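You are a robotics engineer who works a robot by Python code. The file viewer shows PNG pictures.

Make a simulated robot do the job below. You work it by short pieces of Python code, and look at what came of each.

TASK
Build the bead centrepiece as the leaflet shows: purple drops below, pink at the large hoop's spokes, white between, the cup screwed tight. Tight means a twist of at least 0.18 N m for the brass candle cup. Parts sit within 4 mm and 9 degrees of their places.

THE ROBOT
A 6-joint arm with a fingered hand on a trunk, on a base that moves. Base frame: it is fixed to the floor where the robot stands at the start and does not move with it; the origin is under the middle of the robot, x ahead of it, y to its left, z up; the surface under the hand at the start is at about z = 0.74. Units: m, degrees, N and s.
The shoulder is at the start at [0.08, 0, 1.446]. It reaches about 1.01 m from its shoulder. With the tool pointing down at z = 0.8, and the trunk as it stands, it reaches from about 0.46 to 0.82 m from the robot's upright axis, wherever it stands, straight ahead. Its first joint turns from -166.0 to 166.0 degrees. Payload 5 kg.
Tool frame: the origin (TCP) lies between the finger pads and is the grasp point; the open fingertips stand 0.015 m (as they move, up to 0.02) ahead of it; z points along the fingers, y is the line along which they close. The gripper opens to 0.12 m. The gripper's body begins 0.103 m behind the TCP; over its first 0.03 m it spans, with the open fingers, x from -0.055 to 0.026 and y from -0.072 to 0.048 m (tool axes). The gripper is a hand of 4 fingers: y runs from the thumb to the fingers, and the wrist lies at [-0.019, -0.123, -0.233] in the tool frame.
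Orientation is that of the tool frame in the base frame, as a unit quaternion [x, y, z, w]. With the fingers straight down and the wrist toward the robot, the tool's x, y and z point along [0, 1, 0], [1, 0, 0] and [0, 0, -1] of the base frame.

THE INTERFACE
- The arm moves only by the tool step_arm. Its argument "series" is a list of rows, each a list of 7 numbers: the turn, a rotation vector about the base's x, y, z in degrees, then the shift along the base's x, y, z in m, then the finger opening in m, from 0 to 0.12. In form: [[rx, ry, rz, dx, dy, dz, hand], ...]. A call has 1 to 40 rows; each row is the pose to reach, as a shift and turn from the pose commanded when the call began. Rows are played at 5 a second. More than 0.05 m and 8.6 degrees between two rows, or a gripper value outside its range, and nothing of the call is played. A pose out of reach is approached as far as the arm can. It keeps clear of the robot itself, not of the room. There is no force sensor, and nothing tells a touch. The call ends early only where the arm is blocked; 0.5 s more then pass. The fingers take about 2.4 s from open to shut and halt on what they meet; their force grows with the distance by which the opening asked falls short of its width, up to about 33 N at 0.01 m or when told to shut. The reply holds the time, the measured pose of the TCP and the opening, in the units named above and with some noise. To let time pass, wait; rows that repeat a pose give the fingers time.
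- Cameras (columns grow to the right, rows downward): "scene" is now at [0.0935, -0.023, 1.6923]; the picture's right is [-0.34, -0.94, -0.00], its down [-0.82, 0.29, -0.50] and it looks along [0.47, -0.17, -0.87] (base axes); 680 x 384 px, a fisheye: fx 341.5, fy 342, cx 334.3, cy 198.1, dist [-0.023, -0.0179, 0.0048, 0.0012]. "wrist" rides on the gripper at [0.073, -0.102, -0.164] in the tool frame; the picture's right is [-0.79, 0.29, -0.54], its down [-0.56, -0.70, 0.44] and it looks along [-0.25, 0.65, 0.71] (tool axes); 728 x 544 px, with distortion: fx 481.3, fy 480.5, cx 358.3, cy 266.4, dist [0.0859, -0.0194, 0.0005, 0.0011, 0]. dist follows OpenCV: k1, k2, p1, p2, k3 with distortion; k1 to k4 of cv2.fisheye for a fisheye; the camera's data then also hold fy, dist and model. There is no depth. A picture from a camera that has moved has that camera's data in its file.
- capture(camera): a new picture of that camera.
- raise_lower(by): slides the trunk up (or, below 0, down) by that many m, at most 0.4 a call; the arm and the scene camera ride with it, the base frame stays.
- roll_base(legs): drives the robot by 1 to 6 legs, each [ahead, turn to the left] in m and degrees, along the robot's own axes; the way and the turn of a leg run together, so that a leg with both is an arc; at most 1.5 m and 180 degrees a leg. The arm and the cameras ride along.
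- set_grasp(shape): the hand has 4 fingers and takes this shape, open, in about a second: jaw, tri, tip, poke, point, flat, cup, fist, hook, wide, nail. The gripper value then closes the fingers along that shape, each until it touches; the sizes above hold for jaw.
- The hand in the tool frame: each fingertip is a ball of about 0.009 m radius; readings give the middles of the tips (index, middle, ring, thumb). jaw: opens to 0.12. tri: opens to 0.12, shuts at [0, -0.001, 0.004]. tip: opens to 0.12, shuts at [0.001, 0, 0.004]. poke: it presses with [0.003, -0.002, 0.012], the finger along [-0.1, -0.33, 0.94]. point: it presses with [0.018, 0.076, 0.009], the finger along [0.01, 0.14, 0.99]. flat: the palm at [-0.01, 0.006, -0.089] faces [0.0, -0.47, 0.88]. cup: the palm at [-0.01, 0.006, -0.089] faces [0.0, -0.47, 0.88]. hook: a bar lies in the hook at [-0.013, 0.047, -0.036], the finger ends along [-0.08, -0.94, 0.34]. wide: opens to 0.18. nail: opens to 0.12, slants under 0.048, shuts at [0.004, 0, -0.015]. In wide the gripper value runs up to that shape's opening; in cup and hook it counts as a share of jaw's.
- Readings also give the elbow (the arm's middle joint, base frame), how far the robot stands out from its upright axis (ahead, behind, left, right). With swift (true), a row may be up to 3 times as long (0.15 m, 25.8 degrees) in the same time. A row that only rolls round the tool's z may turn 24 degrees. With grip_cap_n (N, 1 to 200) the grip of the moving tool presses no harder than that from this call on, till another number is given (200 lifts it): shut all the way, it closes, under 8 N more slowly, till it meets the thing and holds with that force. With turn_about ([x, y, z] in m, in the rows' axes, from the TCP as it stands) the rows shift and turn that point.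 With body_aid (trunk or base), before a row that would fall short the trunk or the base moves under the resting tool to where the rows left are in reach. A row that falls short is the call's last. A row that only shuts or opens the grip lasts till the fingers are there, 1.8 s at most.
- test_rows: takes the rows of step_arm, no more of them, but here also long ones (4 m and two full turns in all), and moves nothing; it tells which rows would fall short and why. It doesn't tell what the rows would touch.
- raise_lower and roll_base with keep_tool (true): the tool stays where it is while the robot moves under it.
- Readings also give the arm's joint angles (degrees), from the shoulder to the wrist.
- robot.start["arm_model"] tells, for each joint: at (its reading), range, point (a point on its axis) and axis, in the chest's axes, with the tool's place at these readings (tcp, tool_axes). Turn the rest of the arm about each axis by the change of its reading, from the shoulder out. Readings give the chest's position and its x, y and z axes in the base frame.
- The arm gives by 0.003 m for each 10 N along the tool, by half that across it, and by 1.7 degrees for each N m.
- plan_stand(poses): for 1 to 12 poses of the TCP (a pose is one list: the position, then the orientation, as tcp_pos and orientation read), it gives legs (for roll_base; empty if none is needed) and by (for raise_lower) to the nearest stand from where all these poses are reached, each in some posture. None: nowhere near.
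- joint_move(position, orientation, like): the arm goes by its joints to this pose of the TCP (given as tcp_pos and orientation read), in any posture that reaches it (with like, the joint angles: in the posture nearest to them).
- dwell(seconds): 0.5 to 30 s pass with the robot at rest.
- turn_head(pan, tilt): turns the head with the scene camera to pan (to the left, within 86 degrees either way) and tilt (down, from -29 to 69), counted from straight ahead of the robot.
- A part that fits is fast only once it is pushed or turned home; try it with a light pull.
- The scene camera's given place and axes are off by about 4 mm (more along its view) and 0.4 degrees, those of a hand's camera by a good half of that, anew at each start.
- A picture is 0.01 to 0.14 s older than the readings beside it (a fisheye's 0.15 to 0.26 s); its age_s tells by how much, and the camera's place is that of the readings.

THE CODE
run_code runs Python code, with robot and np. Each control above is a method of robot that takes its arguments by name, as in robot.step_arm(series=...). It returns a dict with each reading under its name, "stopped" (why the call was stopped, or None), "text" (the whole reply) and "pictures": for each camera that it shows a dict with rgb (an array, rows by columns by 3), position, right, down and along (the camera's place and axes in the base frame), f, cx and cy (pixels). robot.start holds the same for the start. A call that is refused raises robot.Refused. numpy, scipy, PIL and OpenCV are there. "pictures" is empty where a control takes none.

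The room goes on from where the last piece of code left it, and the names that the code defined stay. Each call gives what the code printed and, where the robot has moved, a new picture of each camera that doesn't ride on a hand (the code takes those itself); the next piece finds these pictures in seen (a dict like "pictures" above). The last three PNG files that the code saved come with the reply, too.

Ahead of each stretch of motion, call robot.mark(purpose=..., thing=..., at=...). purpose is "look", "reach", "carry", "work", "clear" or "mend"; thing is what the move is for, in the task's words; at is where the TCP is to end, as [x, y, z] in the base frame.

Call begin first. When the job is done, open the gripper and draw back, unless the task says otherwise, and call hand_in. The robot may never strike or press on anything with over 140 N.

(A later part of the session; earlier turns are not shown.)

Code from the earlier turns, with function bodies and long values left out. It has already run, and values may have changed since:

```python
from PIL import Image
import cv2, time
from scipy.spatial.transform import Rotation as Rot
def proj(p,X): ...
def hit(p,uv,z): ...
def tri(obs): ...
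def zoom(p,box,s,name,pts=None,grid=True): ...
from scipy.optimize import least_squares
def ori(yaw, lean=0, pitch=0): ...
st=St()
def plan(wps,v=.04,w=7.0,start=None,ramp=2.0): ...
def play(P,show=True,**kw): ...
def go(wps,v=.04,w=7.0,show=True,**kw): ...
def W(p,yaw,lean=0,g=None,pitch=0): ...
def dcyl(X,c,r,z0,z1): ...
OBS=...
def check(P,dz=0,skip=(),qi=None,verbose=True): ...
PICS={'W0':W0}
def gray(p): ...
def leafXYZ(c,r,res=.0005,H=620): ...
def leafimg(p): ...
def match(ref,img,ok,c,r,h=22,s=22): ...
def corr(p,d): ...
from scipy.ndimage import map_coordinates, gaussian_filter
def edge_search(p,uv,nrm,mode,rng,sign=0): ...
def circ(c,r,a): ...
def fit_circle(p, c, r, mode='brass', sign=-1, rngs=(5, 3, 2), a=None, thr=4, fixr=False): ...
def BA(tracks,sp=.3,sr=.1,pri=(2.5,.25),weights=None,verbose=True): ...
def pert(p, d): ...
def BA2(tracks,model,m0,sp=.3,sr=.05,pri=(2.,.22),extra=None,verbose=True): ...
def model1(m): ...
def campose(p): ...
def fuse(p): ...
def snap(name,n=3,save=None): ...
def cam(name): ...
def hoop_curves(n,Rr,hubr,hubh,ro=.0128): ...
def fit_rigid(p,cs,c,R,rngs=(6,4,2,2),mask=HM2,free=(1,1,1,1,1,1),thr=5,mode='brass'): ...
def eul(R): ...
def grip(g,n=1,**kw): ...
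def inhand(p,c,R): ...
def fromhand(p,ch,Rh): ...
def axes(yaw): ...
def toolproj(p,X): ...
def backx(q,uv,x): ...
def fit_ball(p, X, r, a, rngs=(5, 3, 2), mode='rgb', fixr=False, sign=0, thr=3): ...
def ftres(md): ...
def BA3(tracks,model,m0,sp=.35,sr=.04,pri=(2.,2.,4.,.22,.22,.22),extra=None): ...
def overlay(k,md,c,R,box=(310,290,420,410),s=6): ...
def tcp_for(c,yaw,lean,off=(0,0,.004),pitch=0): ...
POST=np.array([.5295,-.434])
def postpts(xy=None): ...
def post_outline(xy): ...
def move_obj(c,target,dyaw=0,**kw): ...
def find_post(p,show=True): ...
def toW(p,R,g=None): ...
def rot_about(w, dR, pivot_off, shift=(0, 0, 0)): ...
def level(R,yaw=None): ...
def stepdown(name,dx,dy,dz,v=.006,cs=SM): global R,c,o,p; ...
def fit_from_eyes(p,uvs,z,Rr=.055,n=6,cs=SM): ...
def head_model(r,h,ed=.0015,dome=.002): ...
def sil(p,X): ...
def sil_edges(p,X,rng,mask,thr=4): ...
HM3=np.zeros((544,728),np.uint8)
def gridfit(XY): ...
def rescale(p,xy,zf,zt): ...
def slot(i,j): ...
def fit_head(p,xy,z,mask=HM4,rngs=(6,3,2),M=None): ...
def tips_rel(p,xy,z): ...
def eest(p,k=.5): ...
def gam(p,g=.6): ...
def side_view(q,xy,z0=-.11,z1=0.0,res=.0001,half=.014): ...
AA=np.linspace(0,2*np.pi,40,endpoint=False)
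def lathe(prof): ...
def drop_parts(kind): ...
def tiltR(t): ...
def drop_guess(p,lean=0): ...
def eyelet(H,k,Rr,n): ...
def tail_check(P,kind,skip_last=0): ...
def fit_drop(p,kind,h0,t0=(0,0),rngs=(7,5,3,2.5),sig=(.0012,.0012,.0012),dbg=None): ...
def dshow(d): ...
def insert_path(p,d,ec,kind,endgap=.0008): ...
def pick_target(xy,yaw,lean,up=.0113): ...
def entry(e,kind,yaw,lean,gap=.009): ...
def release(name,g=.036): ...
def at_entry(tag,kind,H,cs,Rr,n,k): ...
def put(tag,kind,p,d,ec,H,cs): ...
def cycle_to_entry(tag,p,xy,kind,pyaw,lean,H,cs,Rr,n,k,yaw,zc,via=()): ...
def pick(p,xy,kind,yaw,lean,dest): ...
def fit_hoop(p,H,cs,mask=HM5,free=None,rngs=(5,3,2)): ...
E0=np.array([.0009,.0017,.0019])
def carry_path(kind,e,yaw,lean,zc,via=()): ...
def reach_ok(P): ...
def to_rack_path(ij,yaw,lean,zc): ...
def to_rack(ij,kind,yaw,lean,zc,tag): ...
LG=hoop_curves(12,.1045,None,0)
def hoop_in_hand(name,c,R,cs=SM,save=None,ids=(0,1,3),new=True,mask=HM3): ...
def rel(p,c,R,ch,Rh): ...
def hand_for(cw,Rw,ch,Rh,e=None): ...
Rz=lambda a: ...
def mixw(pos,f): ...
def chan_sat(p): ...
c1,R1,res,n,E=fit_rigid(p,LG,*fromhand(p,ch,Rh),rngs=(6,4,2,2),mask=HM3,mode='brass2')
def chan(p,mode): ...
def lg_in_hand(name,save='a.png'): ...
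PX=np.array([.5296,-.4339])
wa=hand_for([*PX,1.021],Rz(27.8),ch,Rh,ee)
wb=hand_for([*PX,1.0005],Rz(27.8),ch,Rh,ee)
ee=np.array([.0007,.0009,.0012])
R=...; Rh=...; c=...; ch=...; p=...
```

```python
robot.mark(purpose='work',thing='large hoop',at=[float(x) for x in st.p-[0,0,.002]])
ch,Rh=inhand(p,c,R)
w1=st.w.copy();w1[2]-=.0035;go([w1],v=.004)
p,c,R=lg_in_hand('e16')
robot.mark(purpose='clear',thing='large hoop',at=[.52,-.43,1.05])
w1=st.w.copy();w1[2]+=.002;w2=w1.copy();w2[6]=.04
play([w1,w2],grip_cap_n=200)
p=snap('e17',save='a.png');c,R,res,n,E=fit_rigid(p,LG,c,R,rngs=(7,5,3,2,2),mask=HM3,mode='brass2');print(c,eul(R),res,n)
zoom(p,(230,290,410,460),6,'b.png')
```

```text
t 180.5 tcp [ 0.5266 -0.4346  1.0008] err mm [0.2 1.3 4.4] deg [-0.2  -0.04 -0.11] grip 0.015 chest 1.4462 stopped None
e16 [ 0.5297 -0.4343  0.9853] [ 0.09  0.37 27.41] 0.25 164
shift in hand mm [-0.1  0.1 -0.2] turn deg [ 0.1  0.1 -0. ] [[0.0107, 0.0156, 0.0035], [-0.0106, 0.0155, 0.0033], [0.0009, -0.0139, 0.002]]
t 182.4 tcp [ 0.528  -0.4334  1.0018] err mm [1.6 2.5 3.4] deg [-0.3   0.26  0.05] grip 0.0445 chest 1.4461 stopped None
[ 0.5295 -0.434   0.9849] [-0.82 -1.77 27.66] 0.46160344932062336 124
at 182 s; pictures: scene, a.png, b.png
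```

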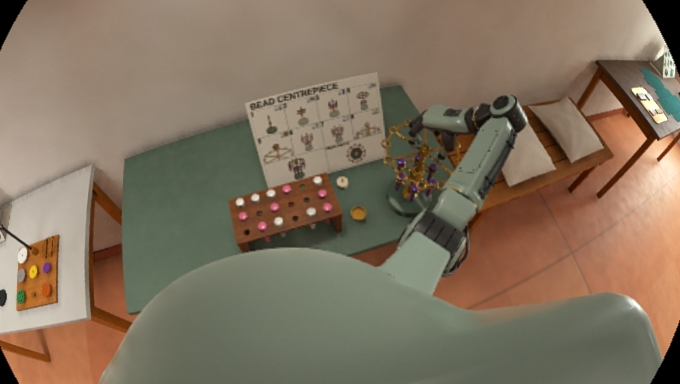

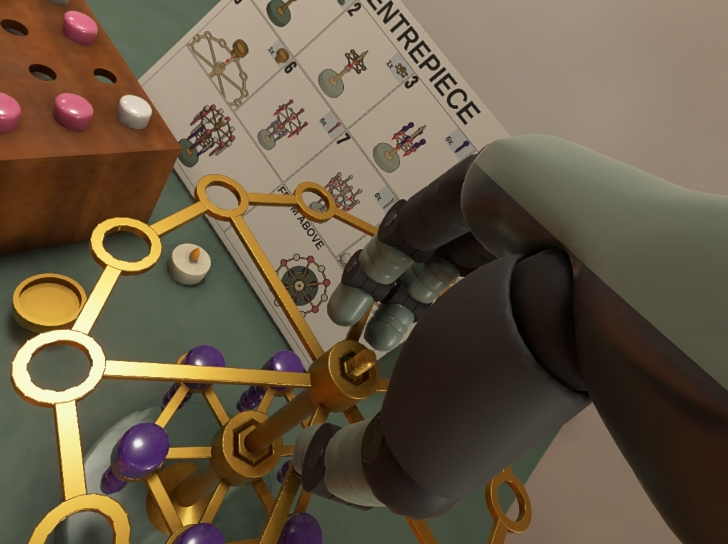

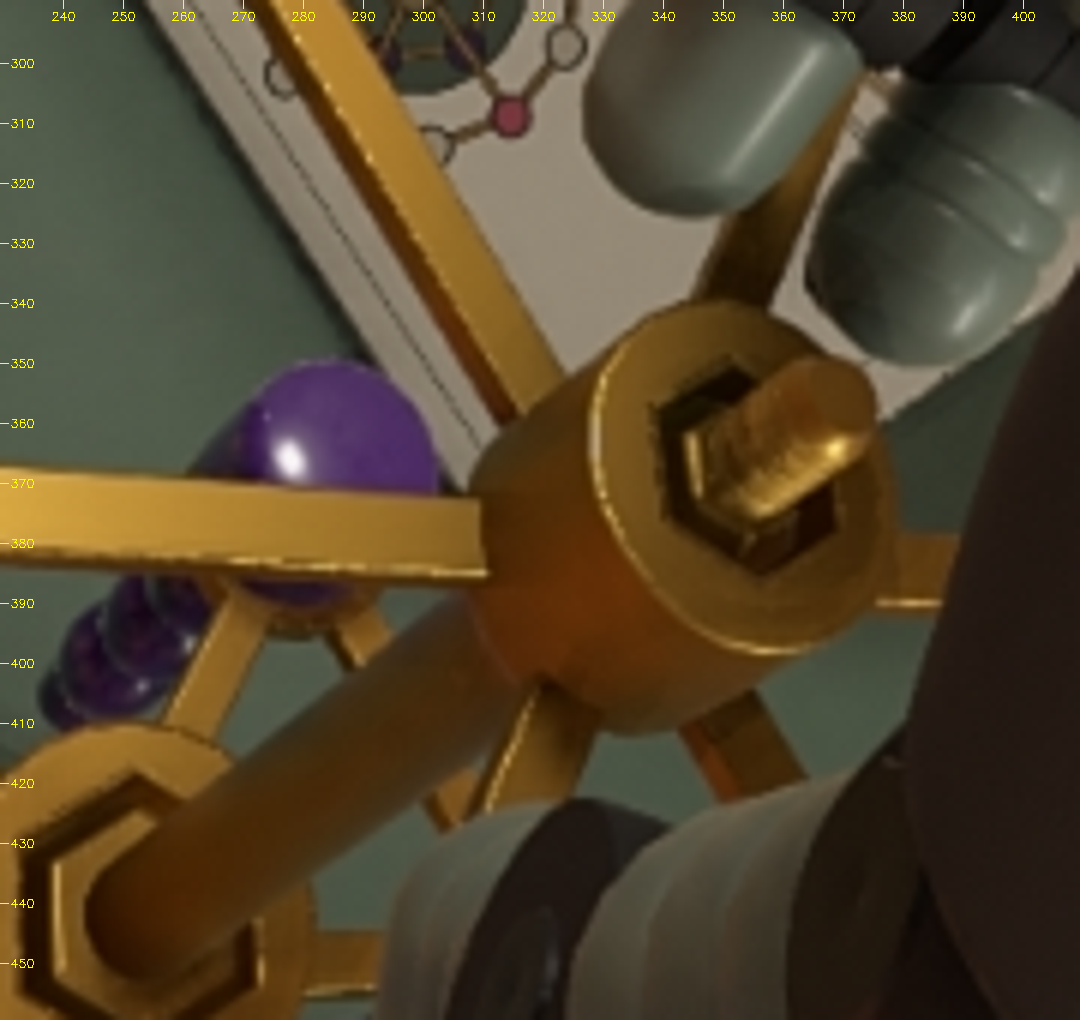

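```python
HOOP2=dict(c=np.array([.5295,-.434,.985]),yaw=27.6)
ims=[zoom(gam(PICS['c5']),(15,460,125,544),5,None),zoom(gam(PICS['e17']),(0,260,110,344),5,None)]
Image.fromarray(np.hstack(ims)).save('a.png')
zoom(gam(PICS['d1']),(130,10,230,120),7,'b.png')
X,rs=tri([(cam('c5'),(65.5,508)),(cam('e17'),(49,301))]);print(X,rs)
for z in(.762,.765,.768,.771):
    print(z,[fit_circle(cam(k),hit(cam(k),uv,z)[0],.022,mode='brass2')[:3] for k,uv in(('c5',(65.5,508)),('e17',(49,301)))])
```

```text
[ 0.5201 -0.254   0.7654] [array([0. , 0.4]), array([0.4, 0.1])]
0.762 [(array([ 0.5197, -0.2552,  0.762 ]), np.float64(0.023884348020957555), np.float64(0.03361205067074942)), (array([ 0.523 , -0.2509,  0.762 ]), np.float64(0.024042536945267257), np.float64(0.1120669185937298))]
0.765 [(array([ 0.5196, -0.2547,  0.765 ]), np.float64(0.023736353180850305), np.float64(0.033539683331654246)), (array([ 0.522 , -0.2523,  0.765 ]), np.float64(0.023877844946702306), np.float64(0.145953535096624))]
0.768 [(array([ 0.5195, -0.2542,  0.768 ]), np.float64(0.023589065868114958), np.float64(0.05059308241235107)), (array([ 0.521 , -0.2537,  0.768 ]), np.float64(0.0236829038908905), np.float64(0.08762820231283247))]
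0.771 [(array([ 0.5194, -0.2537,  0.771 ]), np.float64(0.023422755205806875), np.float64(0.045112536902270836)), (array([ 0.52  , -0.2551,  0.771 ]), np.float64(0.0234947244723725), np.float64(0.11788538776126914))]
at 182 s; pictures: a.png, b.png
```

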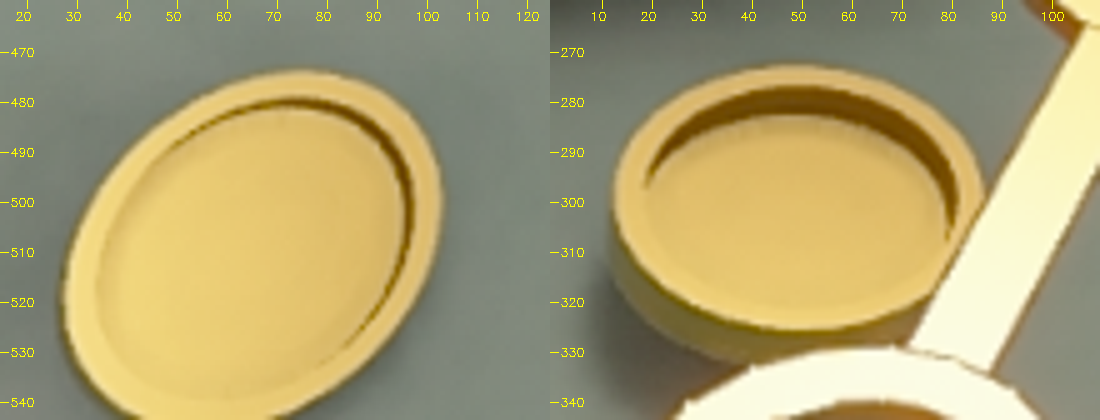

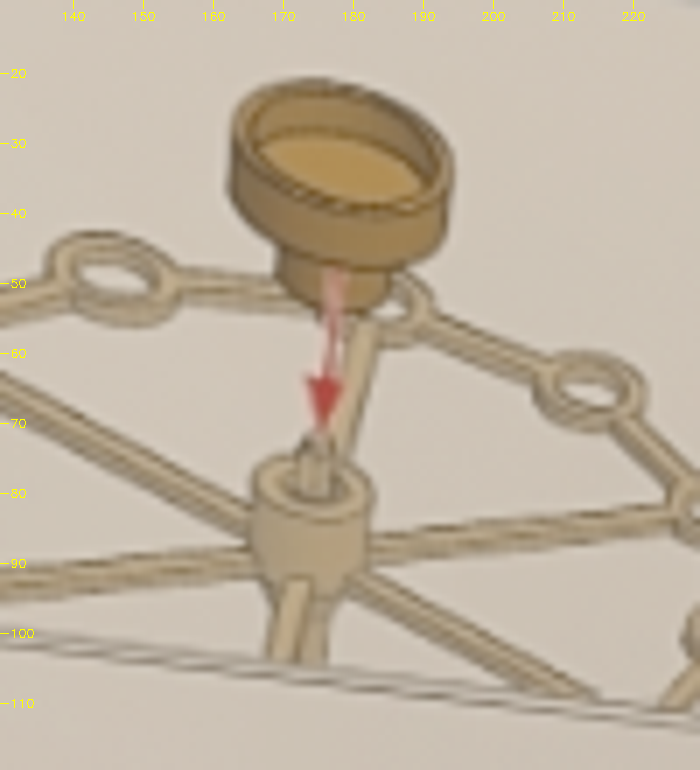

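```python
OBS['hoop2']=lambda X:np.minimum(dcyl(X,POST,.118,.982,.986),dcyl(X,POST,.013,.982,1.002))
OBS['hoop1']=lambda X:dcyl(X,POST,.068,.74,.898)
OBS['candle']=lambda X:dcyl(X,np.array([.652,-.25]),.02,.74,.78)
CUP=np.array([.5202,-.2542,.7695])
def hand_pts(g):
    h=g/2
    L=[((.001,h+.009,.004),.009),((.005,h*.6+.035,-.02),.01),((.008,h*.3+.046,-.045),.01),((.01,.0425,-.068),.012),
       ((.001,-h-.009,.004),.009),((.004,-h*.8-.025,-.025),.011),((.008,-h*.4-.04,-.055),.013),((.012,-.04,-.09),.016),
       ((-.014,.025,-.026),.01),((-.036,.022,-.028),.01),((-.036,-.005,-.04),.01),((-.036,.04,-.07),.012),((-.045,.0,-.09),.014),((-.042,-.04,-.115),.016),((-.012,0,-.09),.016),((.01,0,-.09),.016),
       ((-.015,-.06,-.145),.04),((-.017,-.09,-.19),.045),((-.019,-.123,-.233),.055),((.073,-.102,-.164),.03)]
    if st.rd['shape']=='tri': L+=[((.011,h+.009,.004),.009),((-.011,h+.009,.004),.009),((-.011,h*.6+.035,-.02),.01)]
    return np.array([a for a,b in L]),np.array([b for a,b in L])
w0=st.w.copy();yw=10;pt=1.5
tg=tcp_for([CUP[0],CUP[1],CUP[2]-.006],yw,0,(0,.0005,.004),pt)-E0
P=plan([W((w0[0],w0[1],1.035),w0[3],0,.05,4),W((.52,-.39,1.045),27,0,.06,3),W((.50,-.255,1.025),18,0,.064,pt),W((.497,-.235,.95),12,0,.064,pt),W((.51,-.245,.86),yw,0,.064,pt),W(tg+[0,0,.03],yw,0,.064,pt)],v=.04)
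q=check(P[2:]);check(plan([W(tg,yw,0,.06,pt)],start=P[-1]),qi=q);reach_ok(P)
for yy in(65,60,55,50,-100,-105,-110,-115,-120,-125):
    ys=np.linspace(0,yy,8);print(yy,end=' ');check([W((*POST,1.032),y,0,.04,pt) for y in ys],skip=tuple(OBS))
```

```text
n 12 ik 0.0 {'table': (0.0415, 11, 4), 'rack': (0.0264, 8, 20), 'leaf': (0.1371, 11, 22), 'post': (0.0365, 0, 4), 'hoop2': (0.0137, 11, 17), 'hoop1': (0.0514, 11, 12), 'candle': (0.0596, 11, 22)} qmin [  43.    6.    0.   83.   30. -109.  -66.] qmax [ 56.  36.   0. 114.  42. -71. -45.]
n 3 ik 0.0 {'table': (0.0116, 2, 4), 'rack': (0.0371, 2, 3), 'leaf': (0.1254, 2, 22), 'post': (0.1014, 0, 12), 'hoop2': (0.014, 0, 17), 'hoop1': (0.0514, 2, 12), 'candle': (0.0505, 2, 22)} qmin [ 43.   7.   0.  80.  32. -70. -61.] qmax [ 43.   8.   0.  84.  33. -66. -59.]
65 n 8 ik 0.249 {} qmin [  54.   31.    0.   45.   31. -115. -107.] qmax [ 56.  55.   0.  90.  41. -96. -45.]
60 n 8 ik 0.0 {} qmin [  54.   31.    0.   51.   31. -115. -101.] qmax [ 56.  52.   0.  90.  41. -96. -45.]
55 n 8 ik 0.0 {} qmin [  55.   31.    0.   55.   31. -114.  -96.] qmax [ 56.  50.   0.  90.  41. -96. -45.]
50 n 8 ik 0.0 {} qmin [  55.   31.    0.   59.   31. -112.  -91.] qmax [ 56.  48.   0.  90.  41. -96. -45.]
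-100 n 8 ik 0.0 {} qmin [  34.   24.    0.   90.  -36. -102.  -45.] qmax [ 55.  31.   0. 103.  31. -88.  52.]
-105 n 8 ik 0.0 {} qmin [  33.   24.    0.   90.  -38. -104.  -45.] qmax [ 55.  31.   0. 103.  31. -88.  57.]
-110 n 8 ik 0.0 {} qmin [  33.   24.    0.   88.  -39. -106.  -45.] qmax [ 55.  32.   0. 103.  31. -88.  61.]
-115 n 8 ik 0.0 {} qmin [  32.   24.    0.   85.  -40. -108.  -45.] qmax [ 55.  34.   0. 103.  31. -88.  66.]
-120 n 8 ik 0.0 {} qmin [  32.   24.    0.   82.  -41. -110.  -45.] qmax [ 55.  35.   0. 103.  31. -89.  70.]
-125 n 8 ik 0.0 {} qmin [  32.   24.    0.   79.  -42. -112.  -45.] qmax [ 55.  37.   0. 103.  31. -89.  75.]
at 182 s; pictures: scene
```

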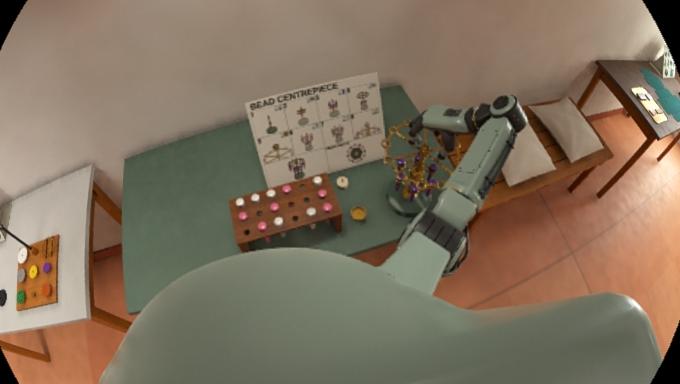

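```python
yw=-10
tg=tcp_for([CUP[0],CUP[1],CUP[2]-.006],yw,0,(0,.0005,.004),pt)-E0
P=plan([W((w0[0],w0[1],1.035),w0[3],0,.05,4),W((.52,-.39,1.045),22,0,.06,3),W((.50,-.255,1.025),4,0,.066,pt),W((.497,-.24,.95),-6,0,.066,pt),W((.51,-.248,.86),yw,0,.066,pt),W(tg+[0,0,.024],yw,0,.066,pt)],v=.04)
q=check(P[2:]);reach_ok(P)
robot.mark(purpose='reach',thing='brass candle cup',at=[float(x) for x in tg+E0])
play(P)
p=snap('f1',save='a.png')
zoom(gam(p,.8),(220,300,410,470),6,'b.png',pts=proj(p,circ(CUP,.0235,AA)))
print(fit_circle(p,CUP,.0235,mode='brass2',a=np.radians(np.linspace(-40,120,50)))[:4])
```

```text
n 13 ik 0.0 {'table': (0.0355, 12, 4), 'rack': (0.0334, 12, 7), 'leaf': (0.1345, 12, 1), 'post': (0.0338, 0, 4), 'hoop2': (0.0185, 8, 12), 'hoop1': (0.0539, 12, 12), 'candle': (0.0572, 12, 1)} qmin [  39.    1.    0.   82.   19. -107.  -65.] qmax [ 56.  36.   0. 120.  42. -60. -29.]
t 185.9 tcp [ 0.5197 -0.2542  0.7912] err mm [1.  1.6 1.6] deg [-0.12 -0.03  0.34] grip 0.0645 chest 1.446 stopped None
(array([ 0.5205, -0.2543,  0.7695]), np.float64(0.02300849704584397), np.float64(0.018936542889468402), 50)
at 186 s; pictures: scene, a.png, b.png
```

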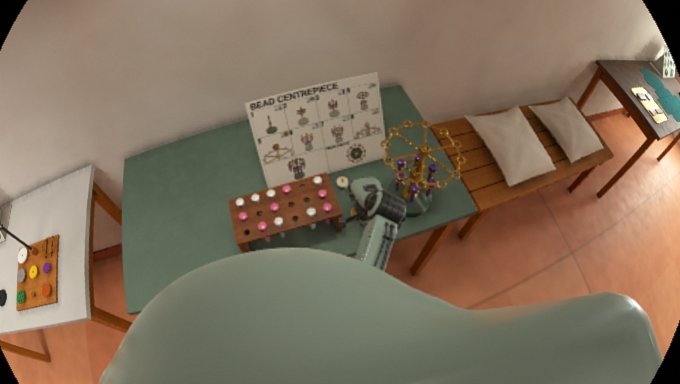

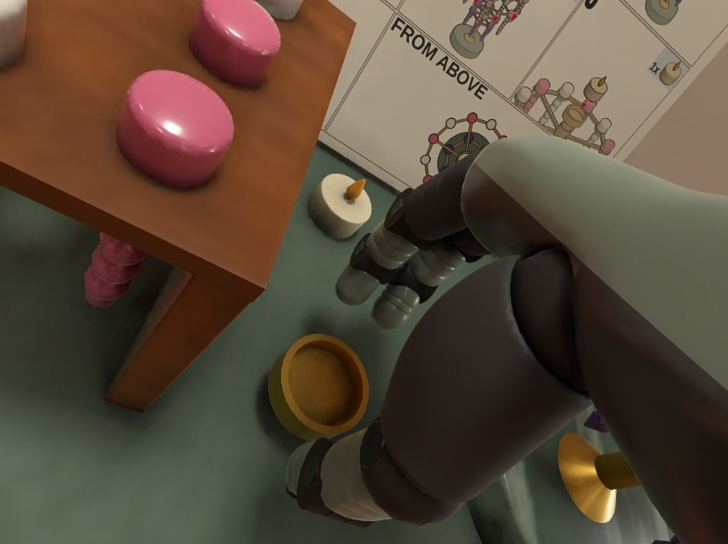

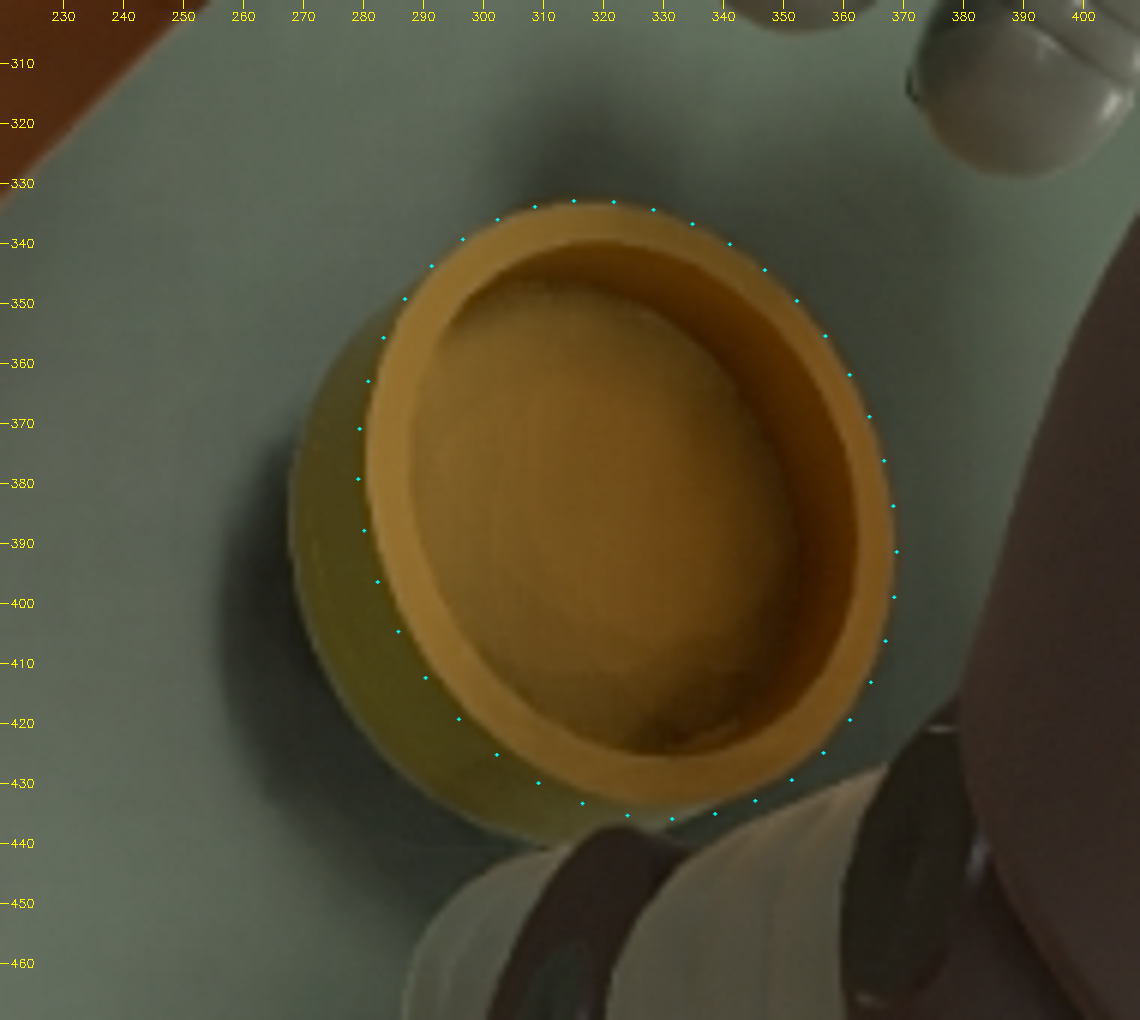

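```python
cc=np.array([.5205,-.2543,.7695])
print('inner',fit_circle(p,cc,.0197,mode='rgb',sign=0,rngs=(3,2),thr=2)[:4])
for h in(.011,.012,.013,.014): print(h,fit_circle(p,cc-[0,0,h],.023,mode='rgb',sign=0,rngs=(3,2),a=np.radians(np.linspace(75,190,40)),thr=2,fixr=True)[:4])
for h in(.008,.009,.01): print('floor',h,fit_circle(p,cc-[0,0,h],.0197,mode='rgb',sign=0,rngs=(3,2),a=np.radians(np.linspace(-90,30,40)),thr=1,fixr=True)[:4])
def fit_cup(p,c,t=(0,0),mask=HM3,rngs=(5,3,2),tsig=3.,zsig=.01,dbg=None,hw=.012):
    x=np.r_[np.array(c)*1e3,t];x0=x.copy();a=np.linspace(0,2*np.pi,90,endpoint=False)
    v=(c-p['position'])[:2];av=np.arctan2(v[1],v[0])
    near=av+np.pi+np.radians(np.linspace(-70,70,40))
    for rng in rngs:
        L=[];E=[];N=[];Rr=tiltR(x[3:]);cw=x[:3]/1e3
        for z,r,aa in((0,.023,a),(0,CRI,a),(-hw,.023,near)):
            l=circ([0,0,z],r,aa);uv=proj(p,l@Rr.T+cw);tg=proj(p,circ([0,0,z],r,aa+.01)@Rr.T+cw)-uv;n=np.c_[tg[:,1],-tg[:,0]];n/=np.linalg.norm(n,axis=1,keepdims=True)
            e,g=edge_search(p,uv,n,'rgb',min(rng,3 if r<.022 else 5));k=(g>3)&(mask[uv[:,1].astype(int).clip(0,543),uv[:,0].astype(int).clip(0,727)]==0)
            L.append(l[k]);E.append(e[k]);N.append(n[k])
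        L,E,N=map(np.concatenate,(L,E,N))
        def f(y):
            r=((proj(p,L@tiltR(y[3:]).T+y[:3]/1e3)-E)*N).sum(1)/.5
            return np.r_[np.sign(r)*np.sqrt(np.log1p(r*r)),(y[3:]-x0[3:])/tsig,(y[2]-x0[2])/zsig/1e3]
        x=least_squares(f,x).x
    res=np.abs(((proj(p,L@tiltR(x[3:]).T+x[:3]/1e3)-E)*N).sum(1))
    if dbg: zoom(gam(p,.8),(260,290,420,450),5,dbg,pts=proj(p,L@tiltR(x[3:]).T+x[:3]/1e3))
    return x[:3]/1e3,x[3:],round(float(np.median(res)),2),len(res)
CRI=.0197
print(fit_cup(p,cc))
```

```text
inner (array([ 0.5206, -0.2543,  0.7695]), np.float64(0.019643972271276684), np.float64(0.017930392505159654), 71)
0.011 (array([ 0.5196, -0.2536,  0.7585]), 0.023, np.float64(0.039824458467396795), 40)
0.012 (array([ 0.52  , -0.2539,  0.7575]), 0.023, np.float64(0.08770721219632412), 40)
0.013 (array([ 0.5204, -0.2543,  0.7565]), 0.023, np.float64(0.08185924990607163), 39)
0.014 (array([ 0.5208, -0.2546,  0.7555]), 0.023, np.float64(0.024771896645320313), 39)
floor 0.008 (array([ 0.5194, -0.2541,  0.7615]), 0.0197, np.float64(0.2917537263444608), 34)
floor 0.009 (array([ 0.52  , -0.2553,  0.7605]), 0.0197, np.float64(0.25897073495288053), 36)
floor 0.01 (array([ 0.5206, -0.2559,  0.7595]), 0.0197, np.float64(0.14756799959765587), 34)
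(array([ 0.5191, -0.2533,  0.772 ]), array([1.2064, 0.4671]), 0.24, 160)
at 186 s; pictures: none, as the robot has not moved
```

```python
CRI=.01965
_fc=fit_cup
def fit_cup(p,c,t=(0,0),**k): return _fc(p,c,t,hw=.013,**k)
print(fit_cup(p,cc))
def cup_show(p,c,t,res,n):
    Y=Rot.from_euler('z',st.w[3],degrees=True).as_matrix();tips=p['ftp']+p['ft'][[0,1,3]]@p['fR'].T
    print('cup',c,'tilt',t.round(1),res,n,'tips rel',((tips-c)@Y*1000).round(1).tolist())
tg=tcp_for(cc-[0,0,.007],yw,0,(0,.0005,.004),pt)-eest(p)
go([W(tg,yw,0,.056,pt)],v=.012)
p=snap('f2');c,t,res,n=fit_cup(p,cc);cup_show(p,c,t,res,n)
```

```text
(array([ 0.5203, -0.2541,  0.7701]), array([0.1099, 0.241 ]), 0.01, 160)
t 187.3 tcp [ 0.5216 -0.2541  0.7661] err mm [2.5 1.8 1.1] deg [-0.28 -0.02  0.34] grip 0.0561 chest 1.446 stopped None
cup [ 0.5204 -0.2542  0.7707] tilt [-0.1  0.8] 0.04 93 tips rel [[37.3, 11.5, -8.6], [37.7, -11.2, -6.5], [-36.4, 0.3, -8.5]]
at 187 s; pictures: scene
```

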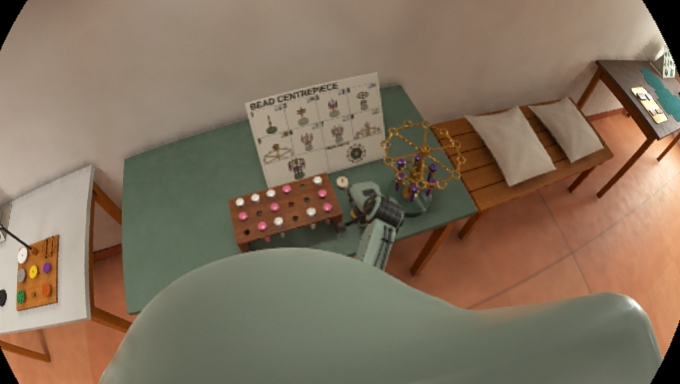

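```python
w1=st.w.copy();w1[:3]+=[-.001,0,.0005];w1[6]=.05;w2=w1.copy();w2[6]=.02
play([w1,w2,w2],grip_cap_n=10)
p=snap('f3');c,t,res,n=fit_cup(p,c);cup_show(p,c,t,res,n)
ch=inhand(p,c,np.eye(3))[0]
robot.mark(purpose='carry',thing='brass candle cup',at=[.5295,-.434,1.035])
go([W(st.w[:3]+[-.002,.002,.03],yw,0,None,pt)],v=.015)
p=snap('f4',save='a.png');c,t,res,n=fit_cup(p,p['ftp']+p['fR']@ch,dbg='b.png');cup_show(p,c,t,res,n);print(ch,inhand(p,c,np.eye(3))[0])
```

```text
t 189.2 tcp [ 0.5194 -0.2534  0.7667] err mm [1.3 2.5 1.2] deg [-0.29 -0.18  0.18] grip 0.037 chest 1.446 stopped None
cup [ 0.5205 -0.254   0.7704] tilt [-0.   0.8] 0.03 94 tips rel [[26.8, 12.2, -8.1], [26.2, -10.6, -8.3], [-29.8, 0.3, -8.0]]
t 190.6 tcp [ 0.517  -0.252   0.7974] err mm [0.9 1.9 1.9] deg [-0.29 -0.18  0.18] grip 0.0363 chest 1.446 stopped None
cup [ 0.5184 -0.2534  0.7991] tilt [-0.3  0.1] 0.13 94 tips rel [[26.5, 12.5, -6.7], [26.5, -10.0, -5.8], [-31.4, 0.9, -5.9]]
[-0.0001  0.0005 -0.0039] [-0.0007  0.0019 -0.0017]
at 191 s; pictures: scene, a.png, b.png
```

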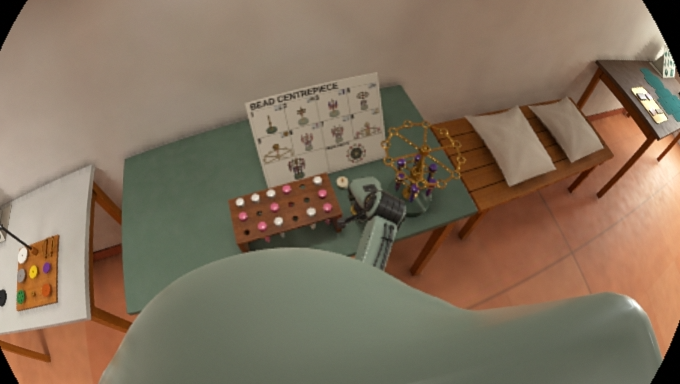

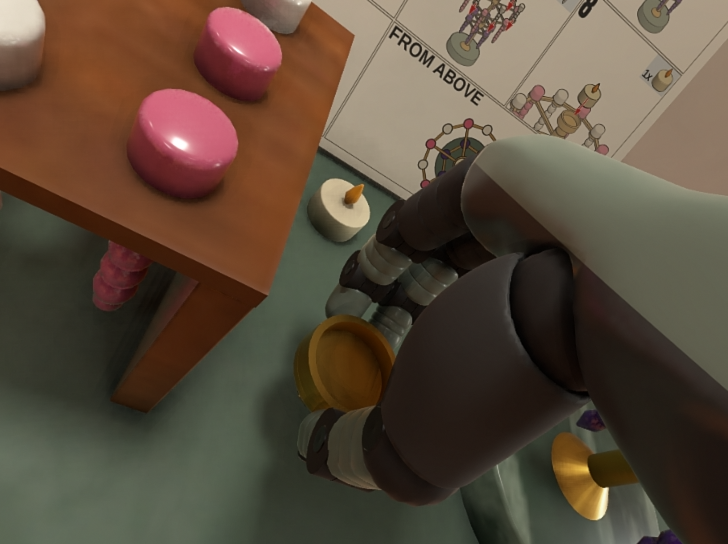

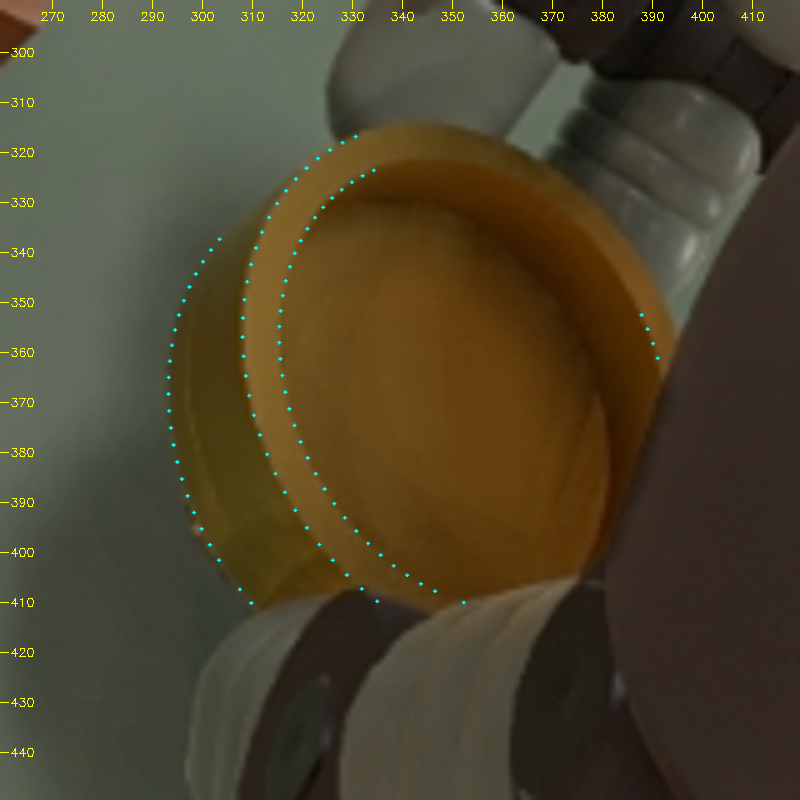

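```python
HMT=np.zeros((544,728),np.uint8);cv2.fillPoly(HMT,[np.array([(728,190),(540,128),(470,260),(420,305),(397,350),(381,385),(375,401),(345,407),(327,403),(305,410),(292,440),(300,485),(430,525),(480,500),(590,410),(640,544),(728,544)])],1)
def fit_cup(p,c,t=(0,0),**k): return _fc(p,c,t,hw=.013,mask=HMT,**k)
for k in('f3','f4'):
    q=cam(k);c_,t_,res,n=fit_cup(q,q['ftp']+q['fR']@ch);print(k,c_,t_,res,n,inhand(q,c_,np.eye(3))[0])
c,t=c_,t_;ch,Rh=inhand(p,c,tiltR(t));CH_=.7700-.7413
def cup_hand(cw,yaw,ch,Rh,e=None):
    # hand pose at this yaw that has the cup upright with its rim's centre at cw
    Rt=ori(yaw,st.w[4],st.w[5]);up=Rt@Rh[:,2];ax=np.cross(up,[0,0,1.]);Rt=Rot.from_rotvec(ax).as_matrix()@Rt
    return toW(np.array(cw)-Rt@ch-(E0 if e is None else e),Rt)
wE=cup_hand([*PX,1.0125+CH_+.005],48,ch,Rh);print(wE)
w0=st.w.copy()
def mixw(pos,f): return np.r_[pos,w0[3:6]+(wE[3:6]-w0[3:6])*f,w0[6]]
P=plan([mixw((.507,-.246,.88),.02),mixw((.499,-.245,.98),.08),mixw((.503,-.28,1.05),.3),mixw((.52,-.39,1.06),.8),wE],v=.04)
check(P);reach_ok(P)
```

```text
f3 [ 0.5206 -0.2541  0.7704] [0.0364 0.5422] 0.03 135 [-0.0001  0.0005 -0.0039]
f4 [ 0.5185 -0.2534  0.799 ] [-0.3141  0.2243] 0.02 136 [-0.0008  0.0019 -0.0016]
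[ 0.5269 -0.4365  1.0426 48.0004 -0.1506  1.8299  0.02  ]
n 15 ik 0.0 {'table': (0.0514, 0, 4), 'rack': (0.0355, 0, 7), 'leaf': (0.157, 0, 1), 'post': (0.0194, 14, 0), 'hoop2': (0.0176, 3, 11), 'hoop1': (0.0576, 0, 12), 'candle': (0.0792, 0, 1)} qmin [  39.    1.    0.   61.   19. -114.  -88.] qmax [ 56.  48.   0. 120.  43. -62. -29.]
at 191 s; pictures: scene
```

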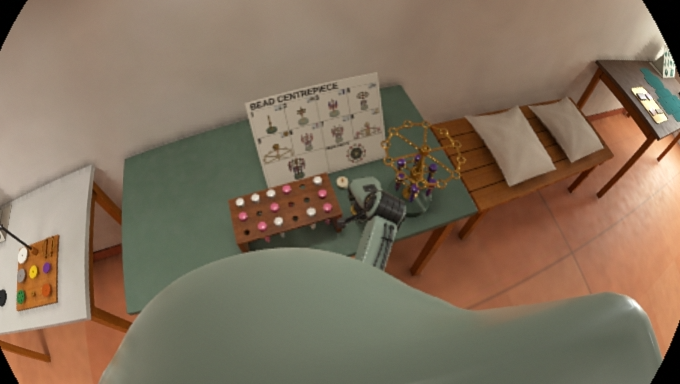

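```python
go([mixw((.511,-.249,.835),.01)],v=.015)
p=snap('f5');c,t,res,n=fit_cup(p,p['ftp']+p['fR']@ch);cup_show(p,c,t,res,n);print(ch,inhand(p,c,np.eye(3))[0])
```

```text
t 192.0 tcp [ 0.5132 -0.2472  0.8374] err mm [2.2 1.8 2.4] deg [-0.19  0.22  0.09] grip 0.0363 chest 1.446 stopped None
cup [ 0.5147 -0.2481  0.8394] tilt [0.  0.8] 0.02 136 tips rel [[25.5, 12.4, -7.2], [26.8, -10.3, -6.5], [-31.1, 0.8, -6.1]]
[-0.0008  0.0019 -0.0016] [-0.0005  0.0016 -0.0022]
at 192 s; pictures: scene
```

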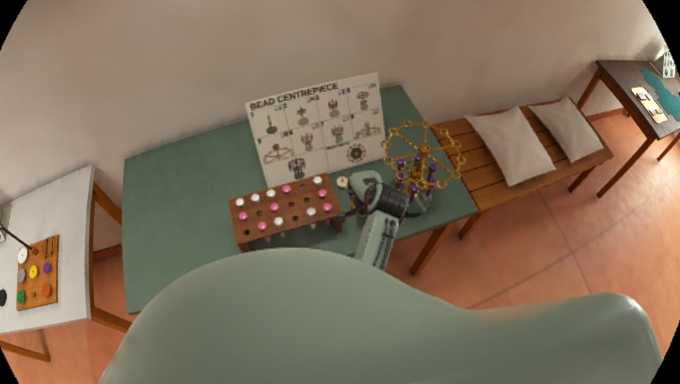

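```python
ch,Rh=inhand(p,c,tiltR(t*.5));ch=np.array([-.0006,.0016,-.0022])
wE=cup_hand([*PX,1.0125+CH_+.005],47,ch,Rh);w0=st.w.copy()
P=plan([mixw((.504,-.245,.90),.02),mixw((.499,-.245,.98),.08),mixw((.503,-.28,1.05),.3),mixw((.52,-.39,1.06),.8),wE],v=.04)
check(P);reach_ok(P);play(P)
p=snap('f6',save='a.png');c,t,res,n=fit_cup(p,p['ftp']+p['fR']@ch);cup_show(p,c,t,res,n);print(ch,inhand(p,c,np.eye(3))[0])
def fit_lg(p,H=None,mask=HM3,free=(1,1,1,1,1,1)):
    H=HOOP2 if H is None else H
    o=[fit_rigid(p,LG,H['c'],Rz(H['yaw']),rngs=(8,6,4,2,2),mask=mask,mode=m,free=free) for m in('brass','brass2')]
    return max(o,key=lambda r:r[3]/(r[2]+.2))
c2,R2,res,n,E=fit_lg(p);print('hoop2',c2,eul(R2),res,n)
zoom(p,(130,290,410,530),4.6,'b.png',pts=proj(p,np.r_[post_outline(PX),circ([0,0,.0165],.013,AA)@R2.T+c2]))
```

```text
n 14 ik 0.0 {'table': (0.0906, 0, 4), 'rack': (0.0391, 1, 20), 'leaf': (0.1818, 0, 1), 'post': (0.0189, 13, 0), 'hoop2': (0.0182, 2, 11), 'hoop1': (0.0665, 0, 11), 'candle': (0.1079, 0, 1)} qmin [  40.    1.    0.   62.   19. -114.  -87.] qmax [ 56.  47.   0. 120.  43. -69. -29.]
t 195.3 tcp [ 0.5287 -0.4363  1.0427] err mm [1.5 0.  0.6] deg [0.17 0.03 0.04] grip 0.0367 chest 1.446 stopped None
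cup [ 0.5291 -0.4359  1.0459] tilt [-2.2 -2.1] 0.03 133 tips rel [[26.7, 10.8, -6.8], [26.8, -12.4, -6.1], [-30.9, 1.9, -8.1]]
[-0.0006  0.0016 -0.0022] [ 0.0001  0.0005 -0.0028]
hoop2 [ 0.53   -0.4339  0.9849] [ 0.13  0.19 27.41] 0.24764351240891375 197
at 195 s; pictures: scene, a.png, b.png
```

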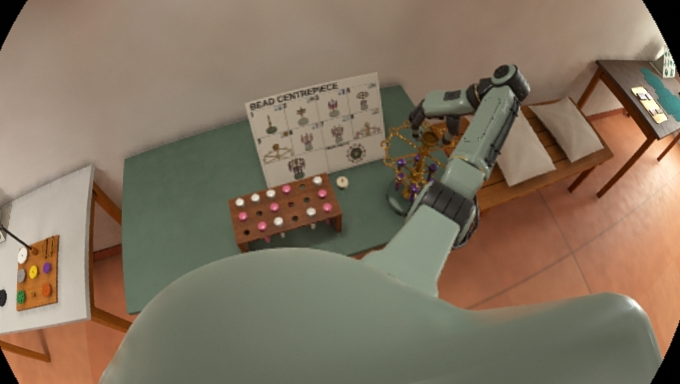

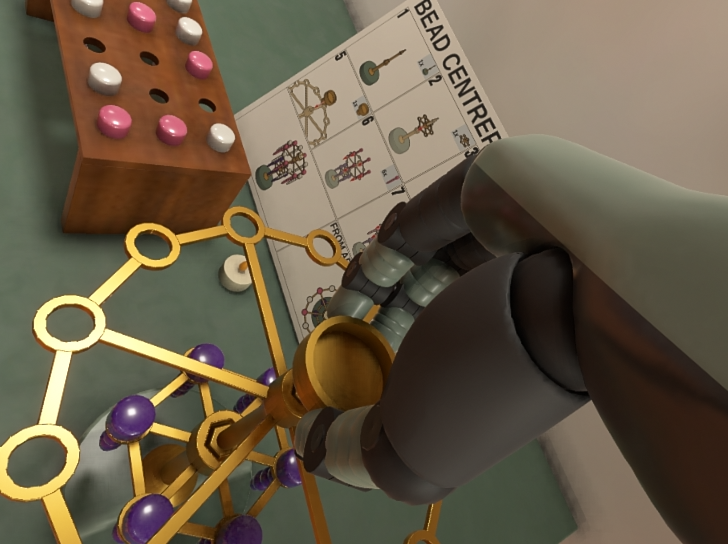

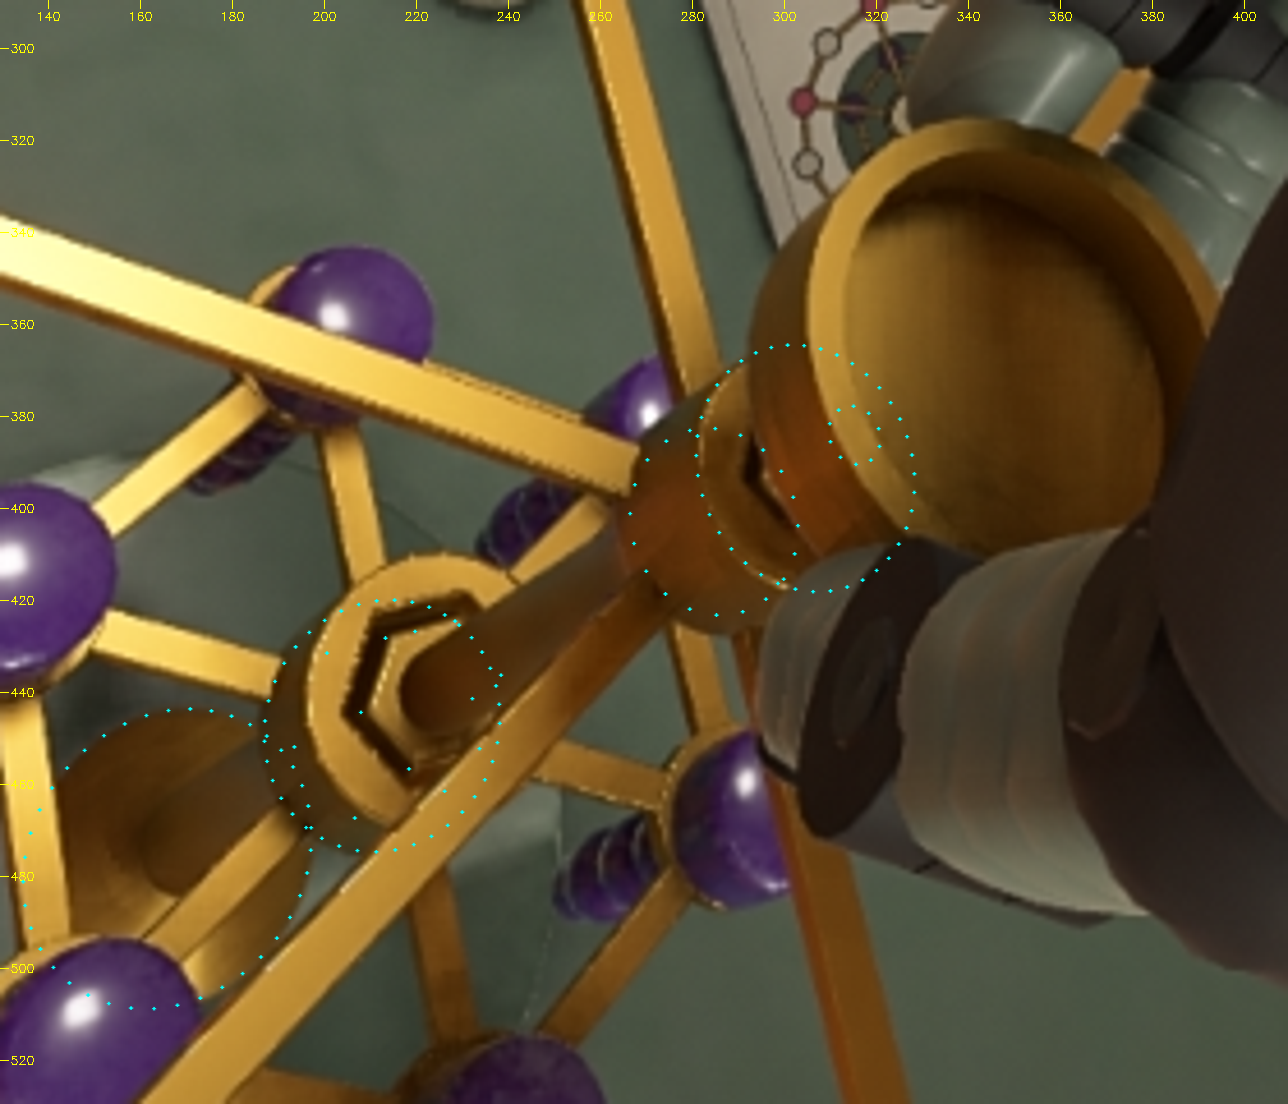

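```python
HOOP2['c']=np.array([.5297,-.434,.985]);HOOP2['yaw']=27.5
def cup_state(name,save=None,dbg=None,guess=None,t0=None):
    p=snap(name,save=save);g=p['ftp']+p['fR']@ch if guess is None else guess
    up=p['fR']@Rh[:,2];t0=np.degrees([-up[1],up[0]]) if t0 is None else t0
    c,t,res,n=fit_cup(p,g,t0,dbg=dbg);cup_show(p,c,t,res,n)
    c2,R2,res,n,E=fit_lg(p);b=c+tiltR(t)@[0,0,-CH_]
    print('  hoop2',c2,eul(R2),round(res,2),n,'boss bottom - hoop',((b-c2)*1e3).round(1))
    return p,c,t,c2
ch,Rh=inhand(p,c,tiltR(t))
go([cup_hand([.5299,-.4339,1.0135+CH_],47,ch,Rh,eest(p))],v=.006,w=3)
p,c,t,c2=cup_state('f7',dbg='b.png')
```

```text
t 196.1 tcp [ 0.5295 -0.4341  1.0395] err mm [1.2 0.9 1.6] deg [-0.23  0.04 -0.02] grip 0.0376 chest 1.4469 stopped None
cup [ 0.5303 -0.4338  1.042 ] tilt [-0.7  0.6] 0.22 130 tips rel [[26.4, 11.4, -6.4], [26.2, -10.9, -6.9], [-30.2, 0.7, -7.3]]
  hoop2 [ 0.5297 -0.4342  0.9838] [ 0.26  0.07 27.28] 0.22 188 boss bottom - hoop [ 0.4  0.1 29.5]
at 196 s; pictures: scene, b.png
```

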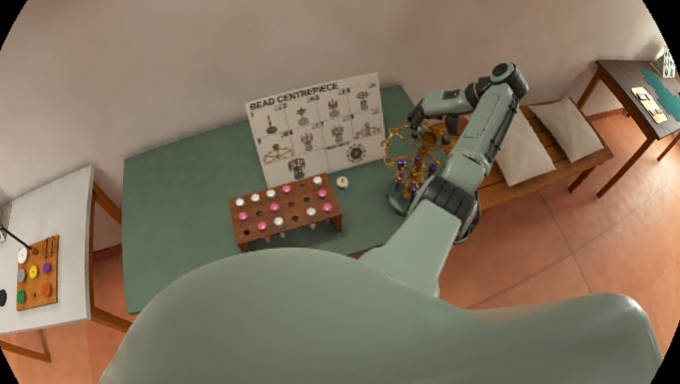

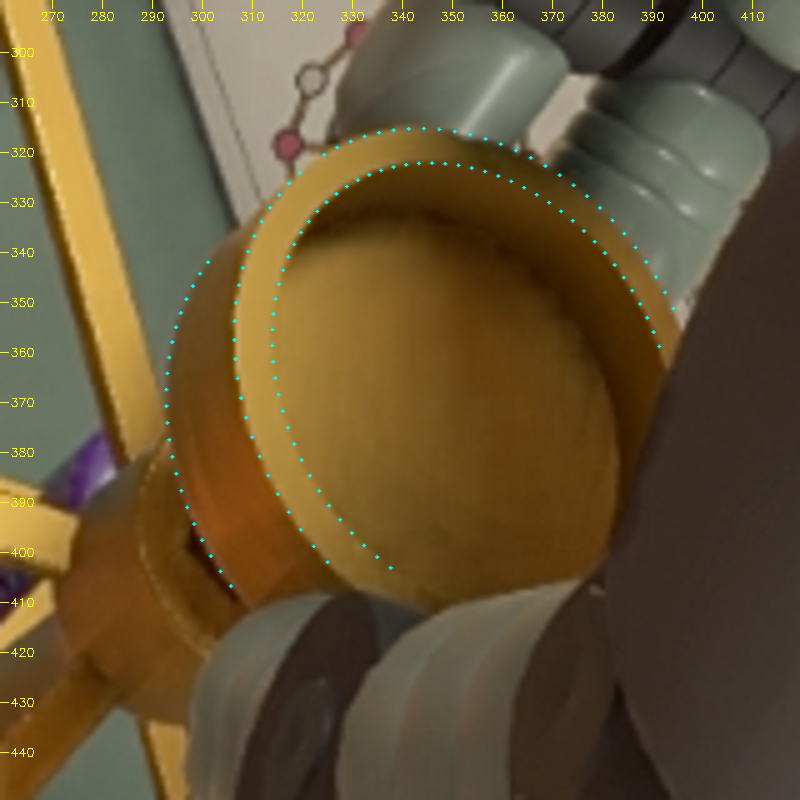

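```python
ch,Rh=inhand(p,c,tiltR(t))
robot.mark(purpose='work',thing='brass candle cup',at=[.5297,-.434,1.028])
w1=st.w.copy();w1[:3]+=[-.0003,-.0002,-.0055];go([w1],v=.004)
p,c,t,c2=cup_state('f8',dbg='b.png')
```

```text
t 196.9 tcp [ 0.5287 -0.4337  1.0339] err mm [0.7 1.5 1.5] deg [-0.23  0.04 -0.02] grip 0.0379 chest 1.4469 stopped None
cup [ 0.5299 -0.4334  1.0374] tilt [-1.  0.] 0.02 128 tips rel [[26.2, 11.7, -6.3], [27.8, -10.1, -6.8], [-30.4, 1.0, -7.2]]
  hoop2 [ 0.5296 -0.4338  0.9843] [ 0.14  0.04 27.28] 0.24 189 boss bottom - hoop [ 0.2 -0.2 24.3]
at 197 s; pictures: scene, b.png
```

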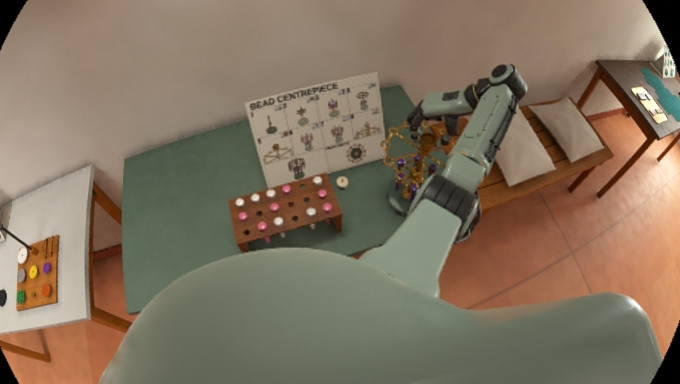

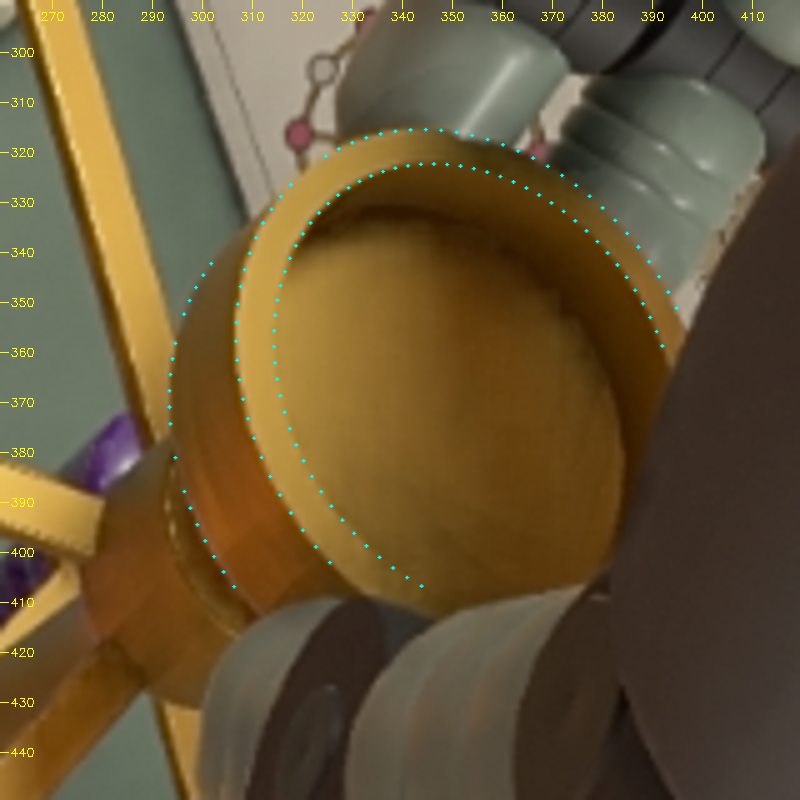

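```python
w1=st.w.copy();w1[:3]+=[0,0,-.004];go([w1],v=.004)
p,c,t,c2=cup_state('f9',dbg='b.png')
```

```text
t 197.6 tcp [ 0.5291 -0.4332  1.0327] err mm [1.1 2.  4.3] deg [-0.05 -0.16  0.08] grip 0.0381 chest 1.4465 stopped None
cup [ 0.5309 -0.4334  1.0355] tilt [0.  0.1] 0.02 127 tips rel [[26.2, 12.0, -6.6], [27.8, -9.8, -7.0], [-30.4, 1.2, -7.7]]
  hoop2 [ 0.5302 -0.4335  0.9841] [ 0.23 -0.   27.39] 0.24 190 boss bottom - hoop [ 0.7  0.1 22.7]
at 198 s; pictures: scene, b.png
```

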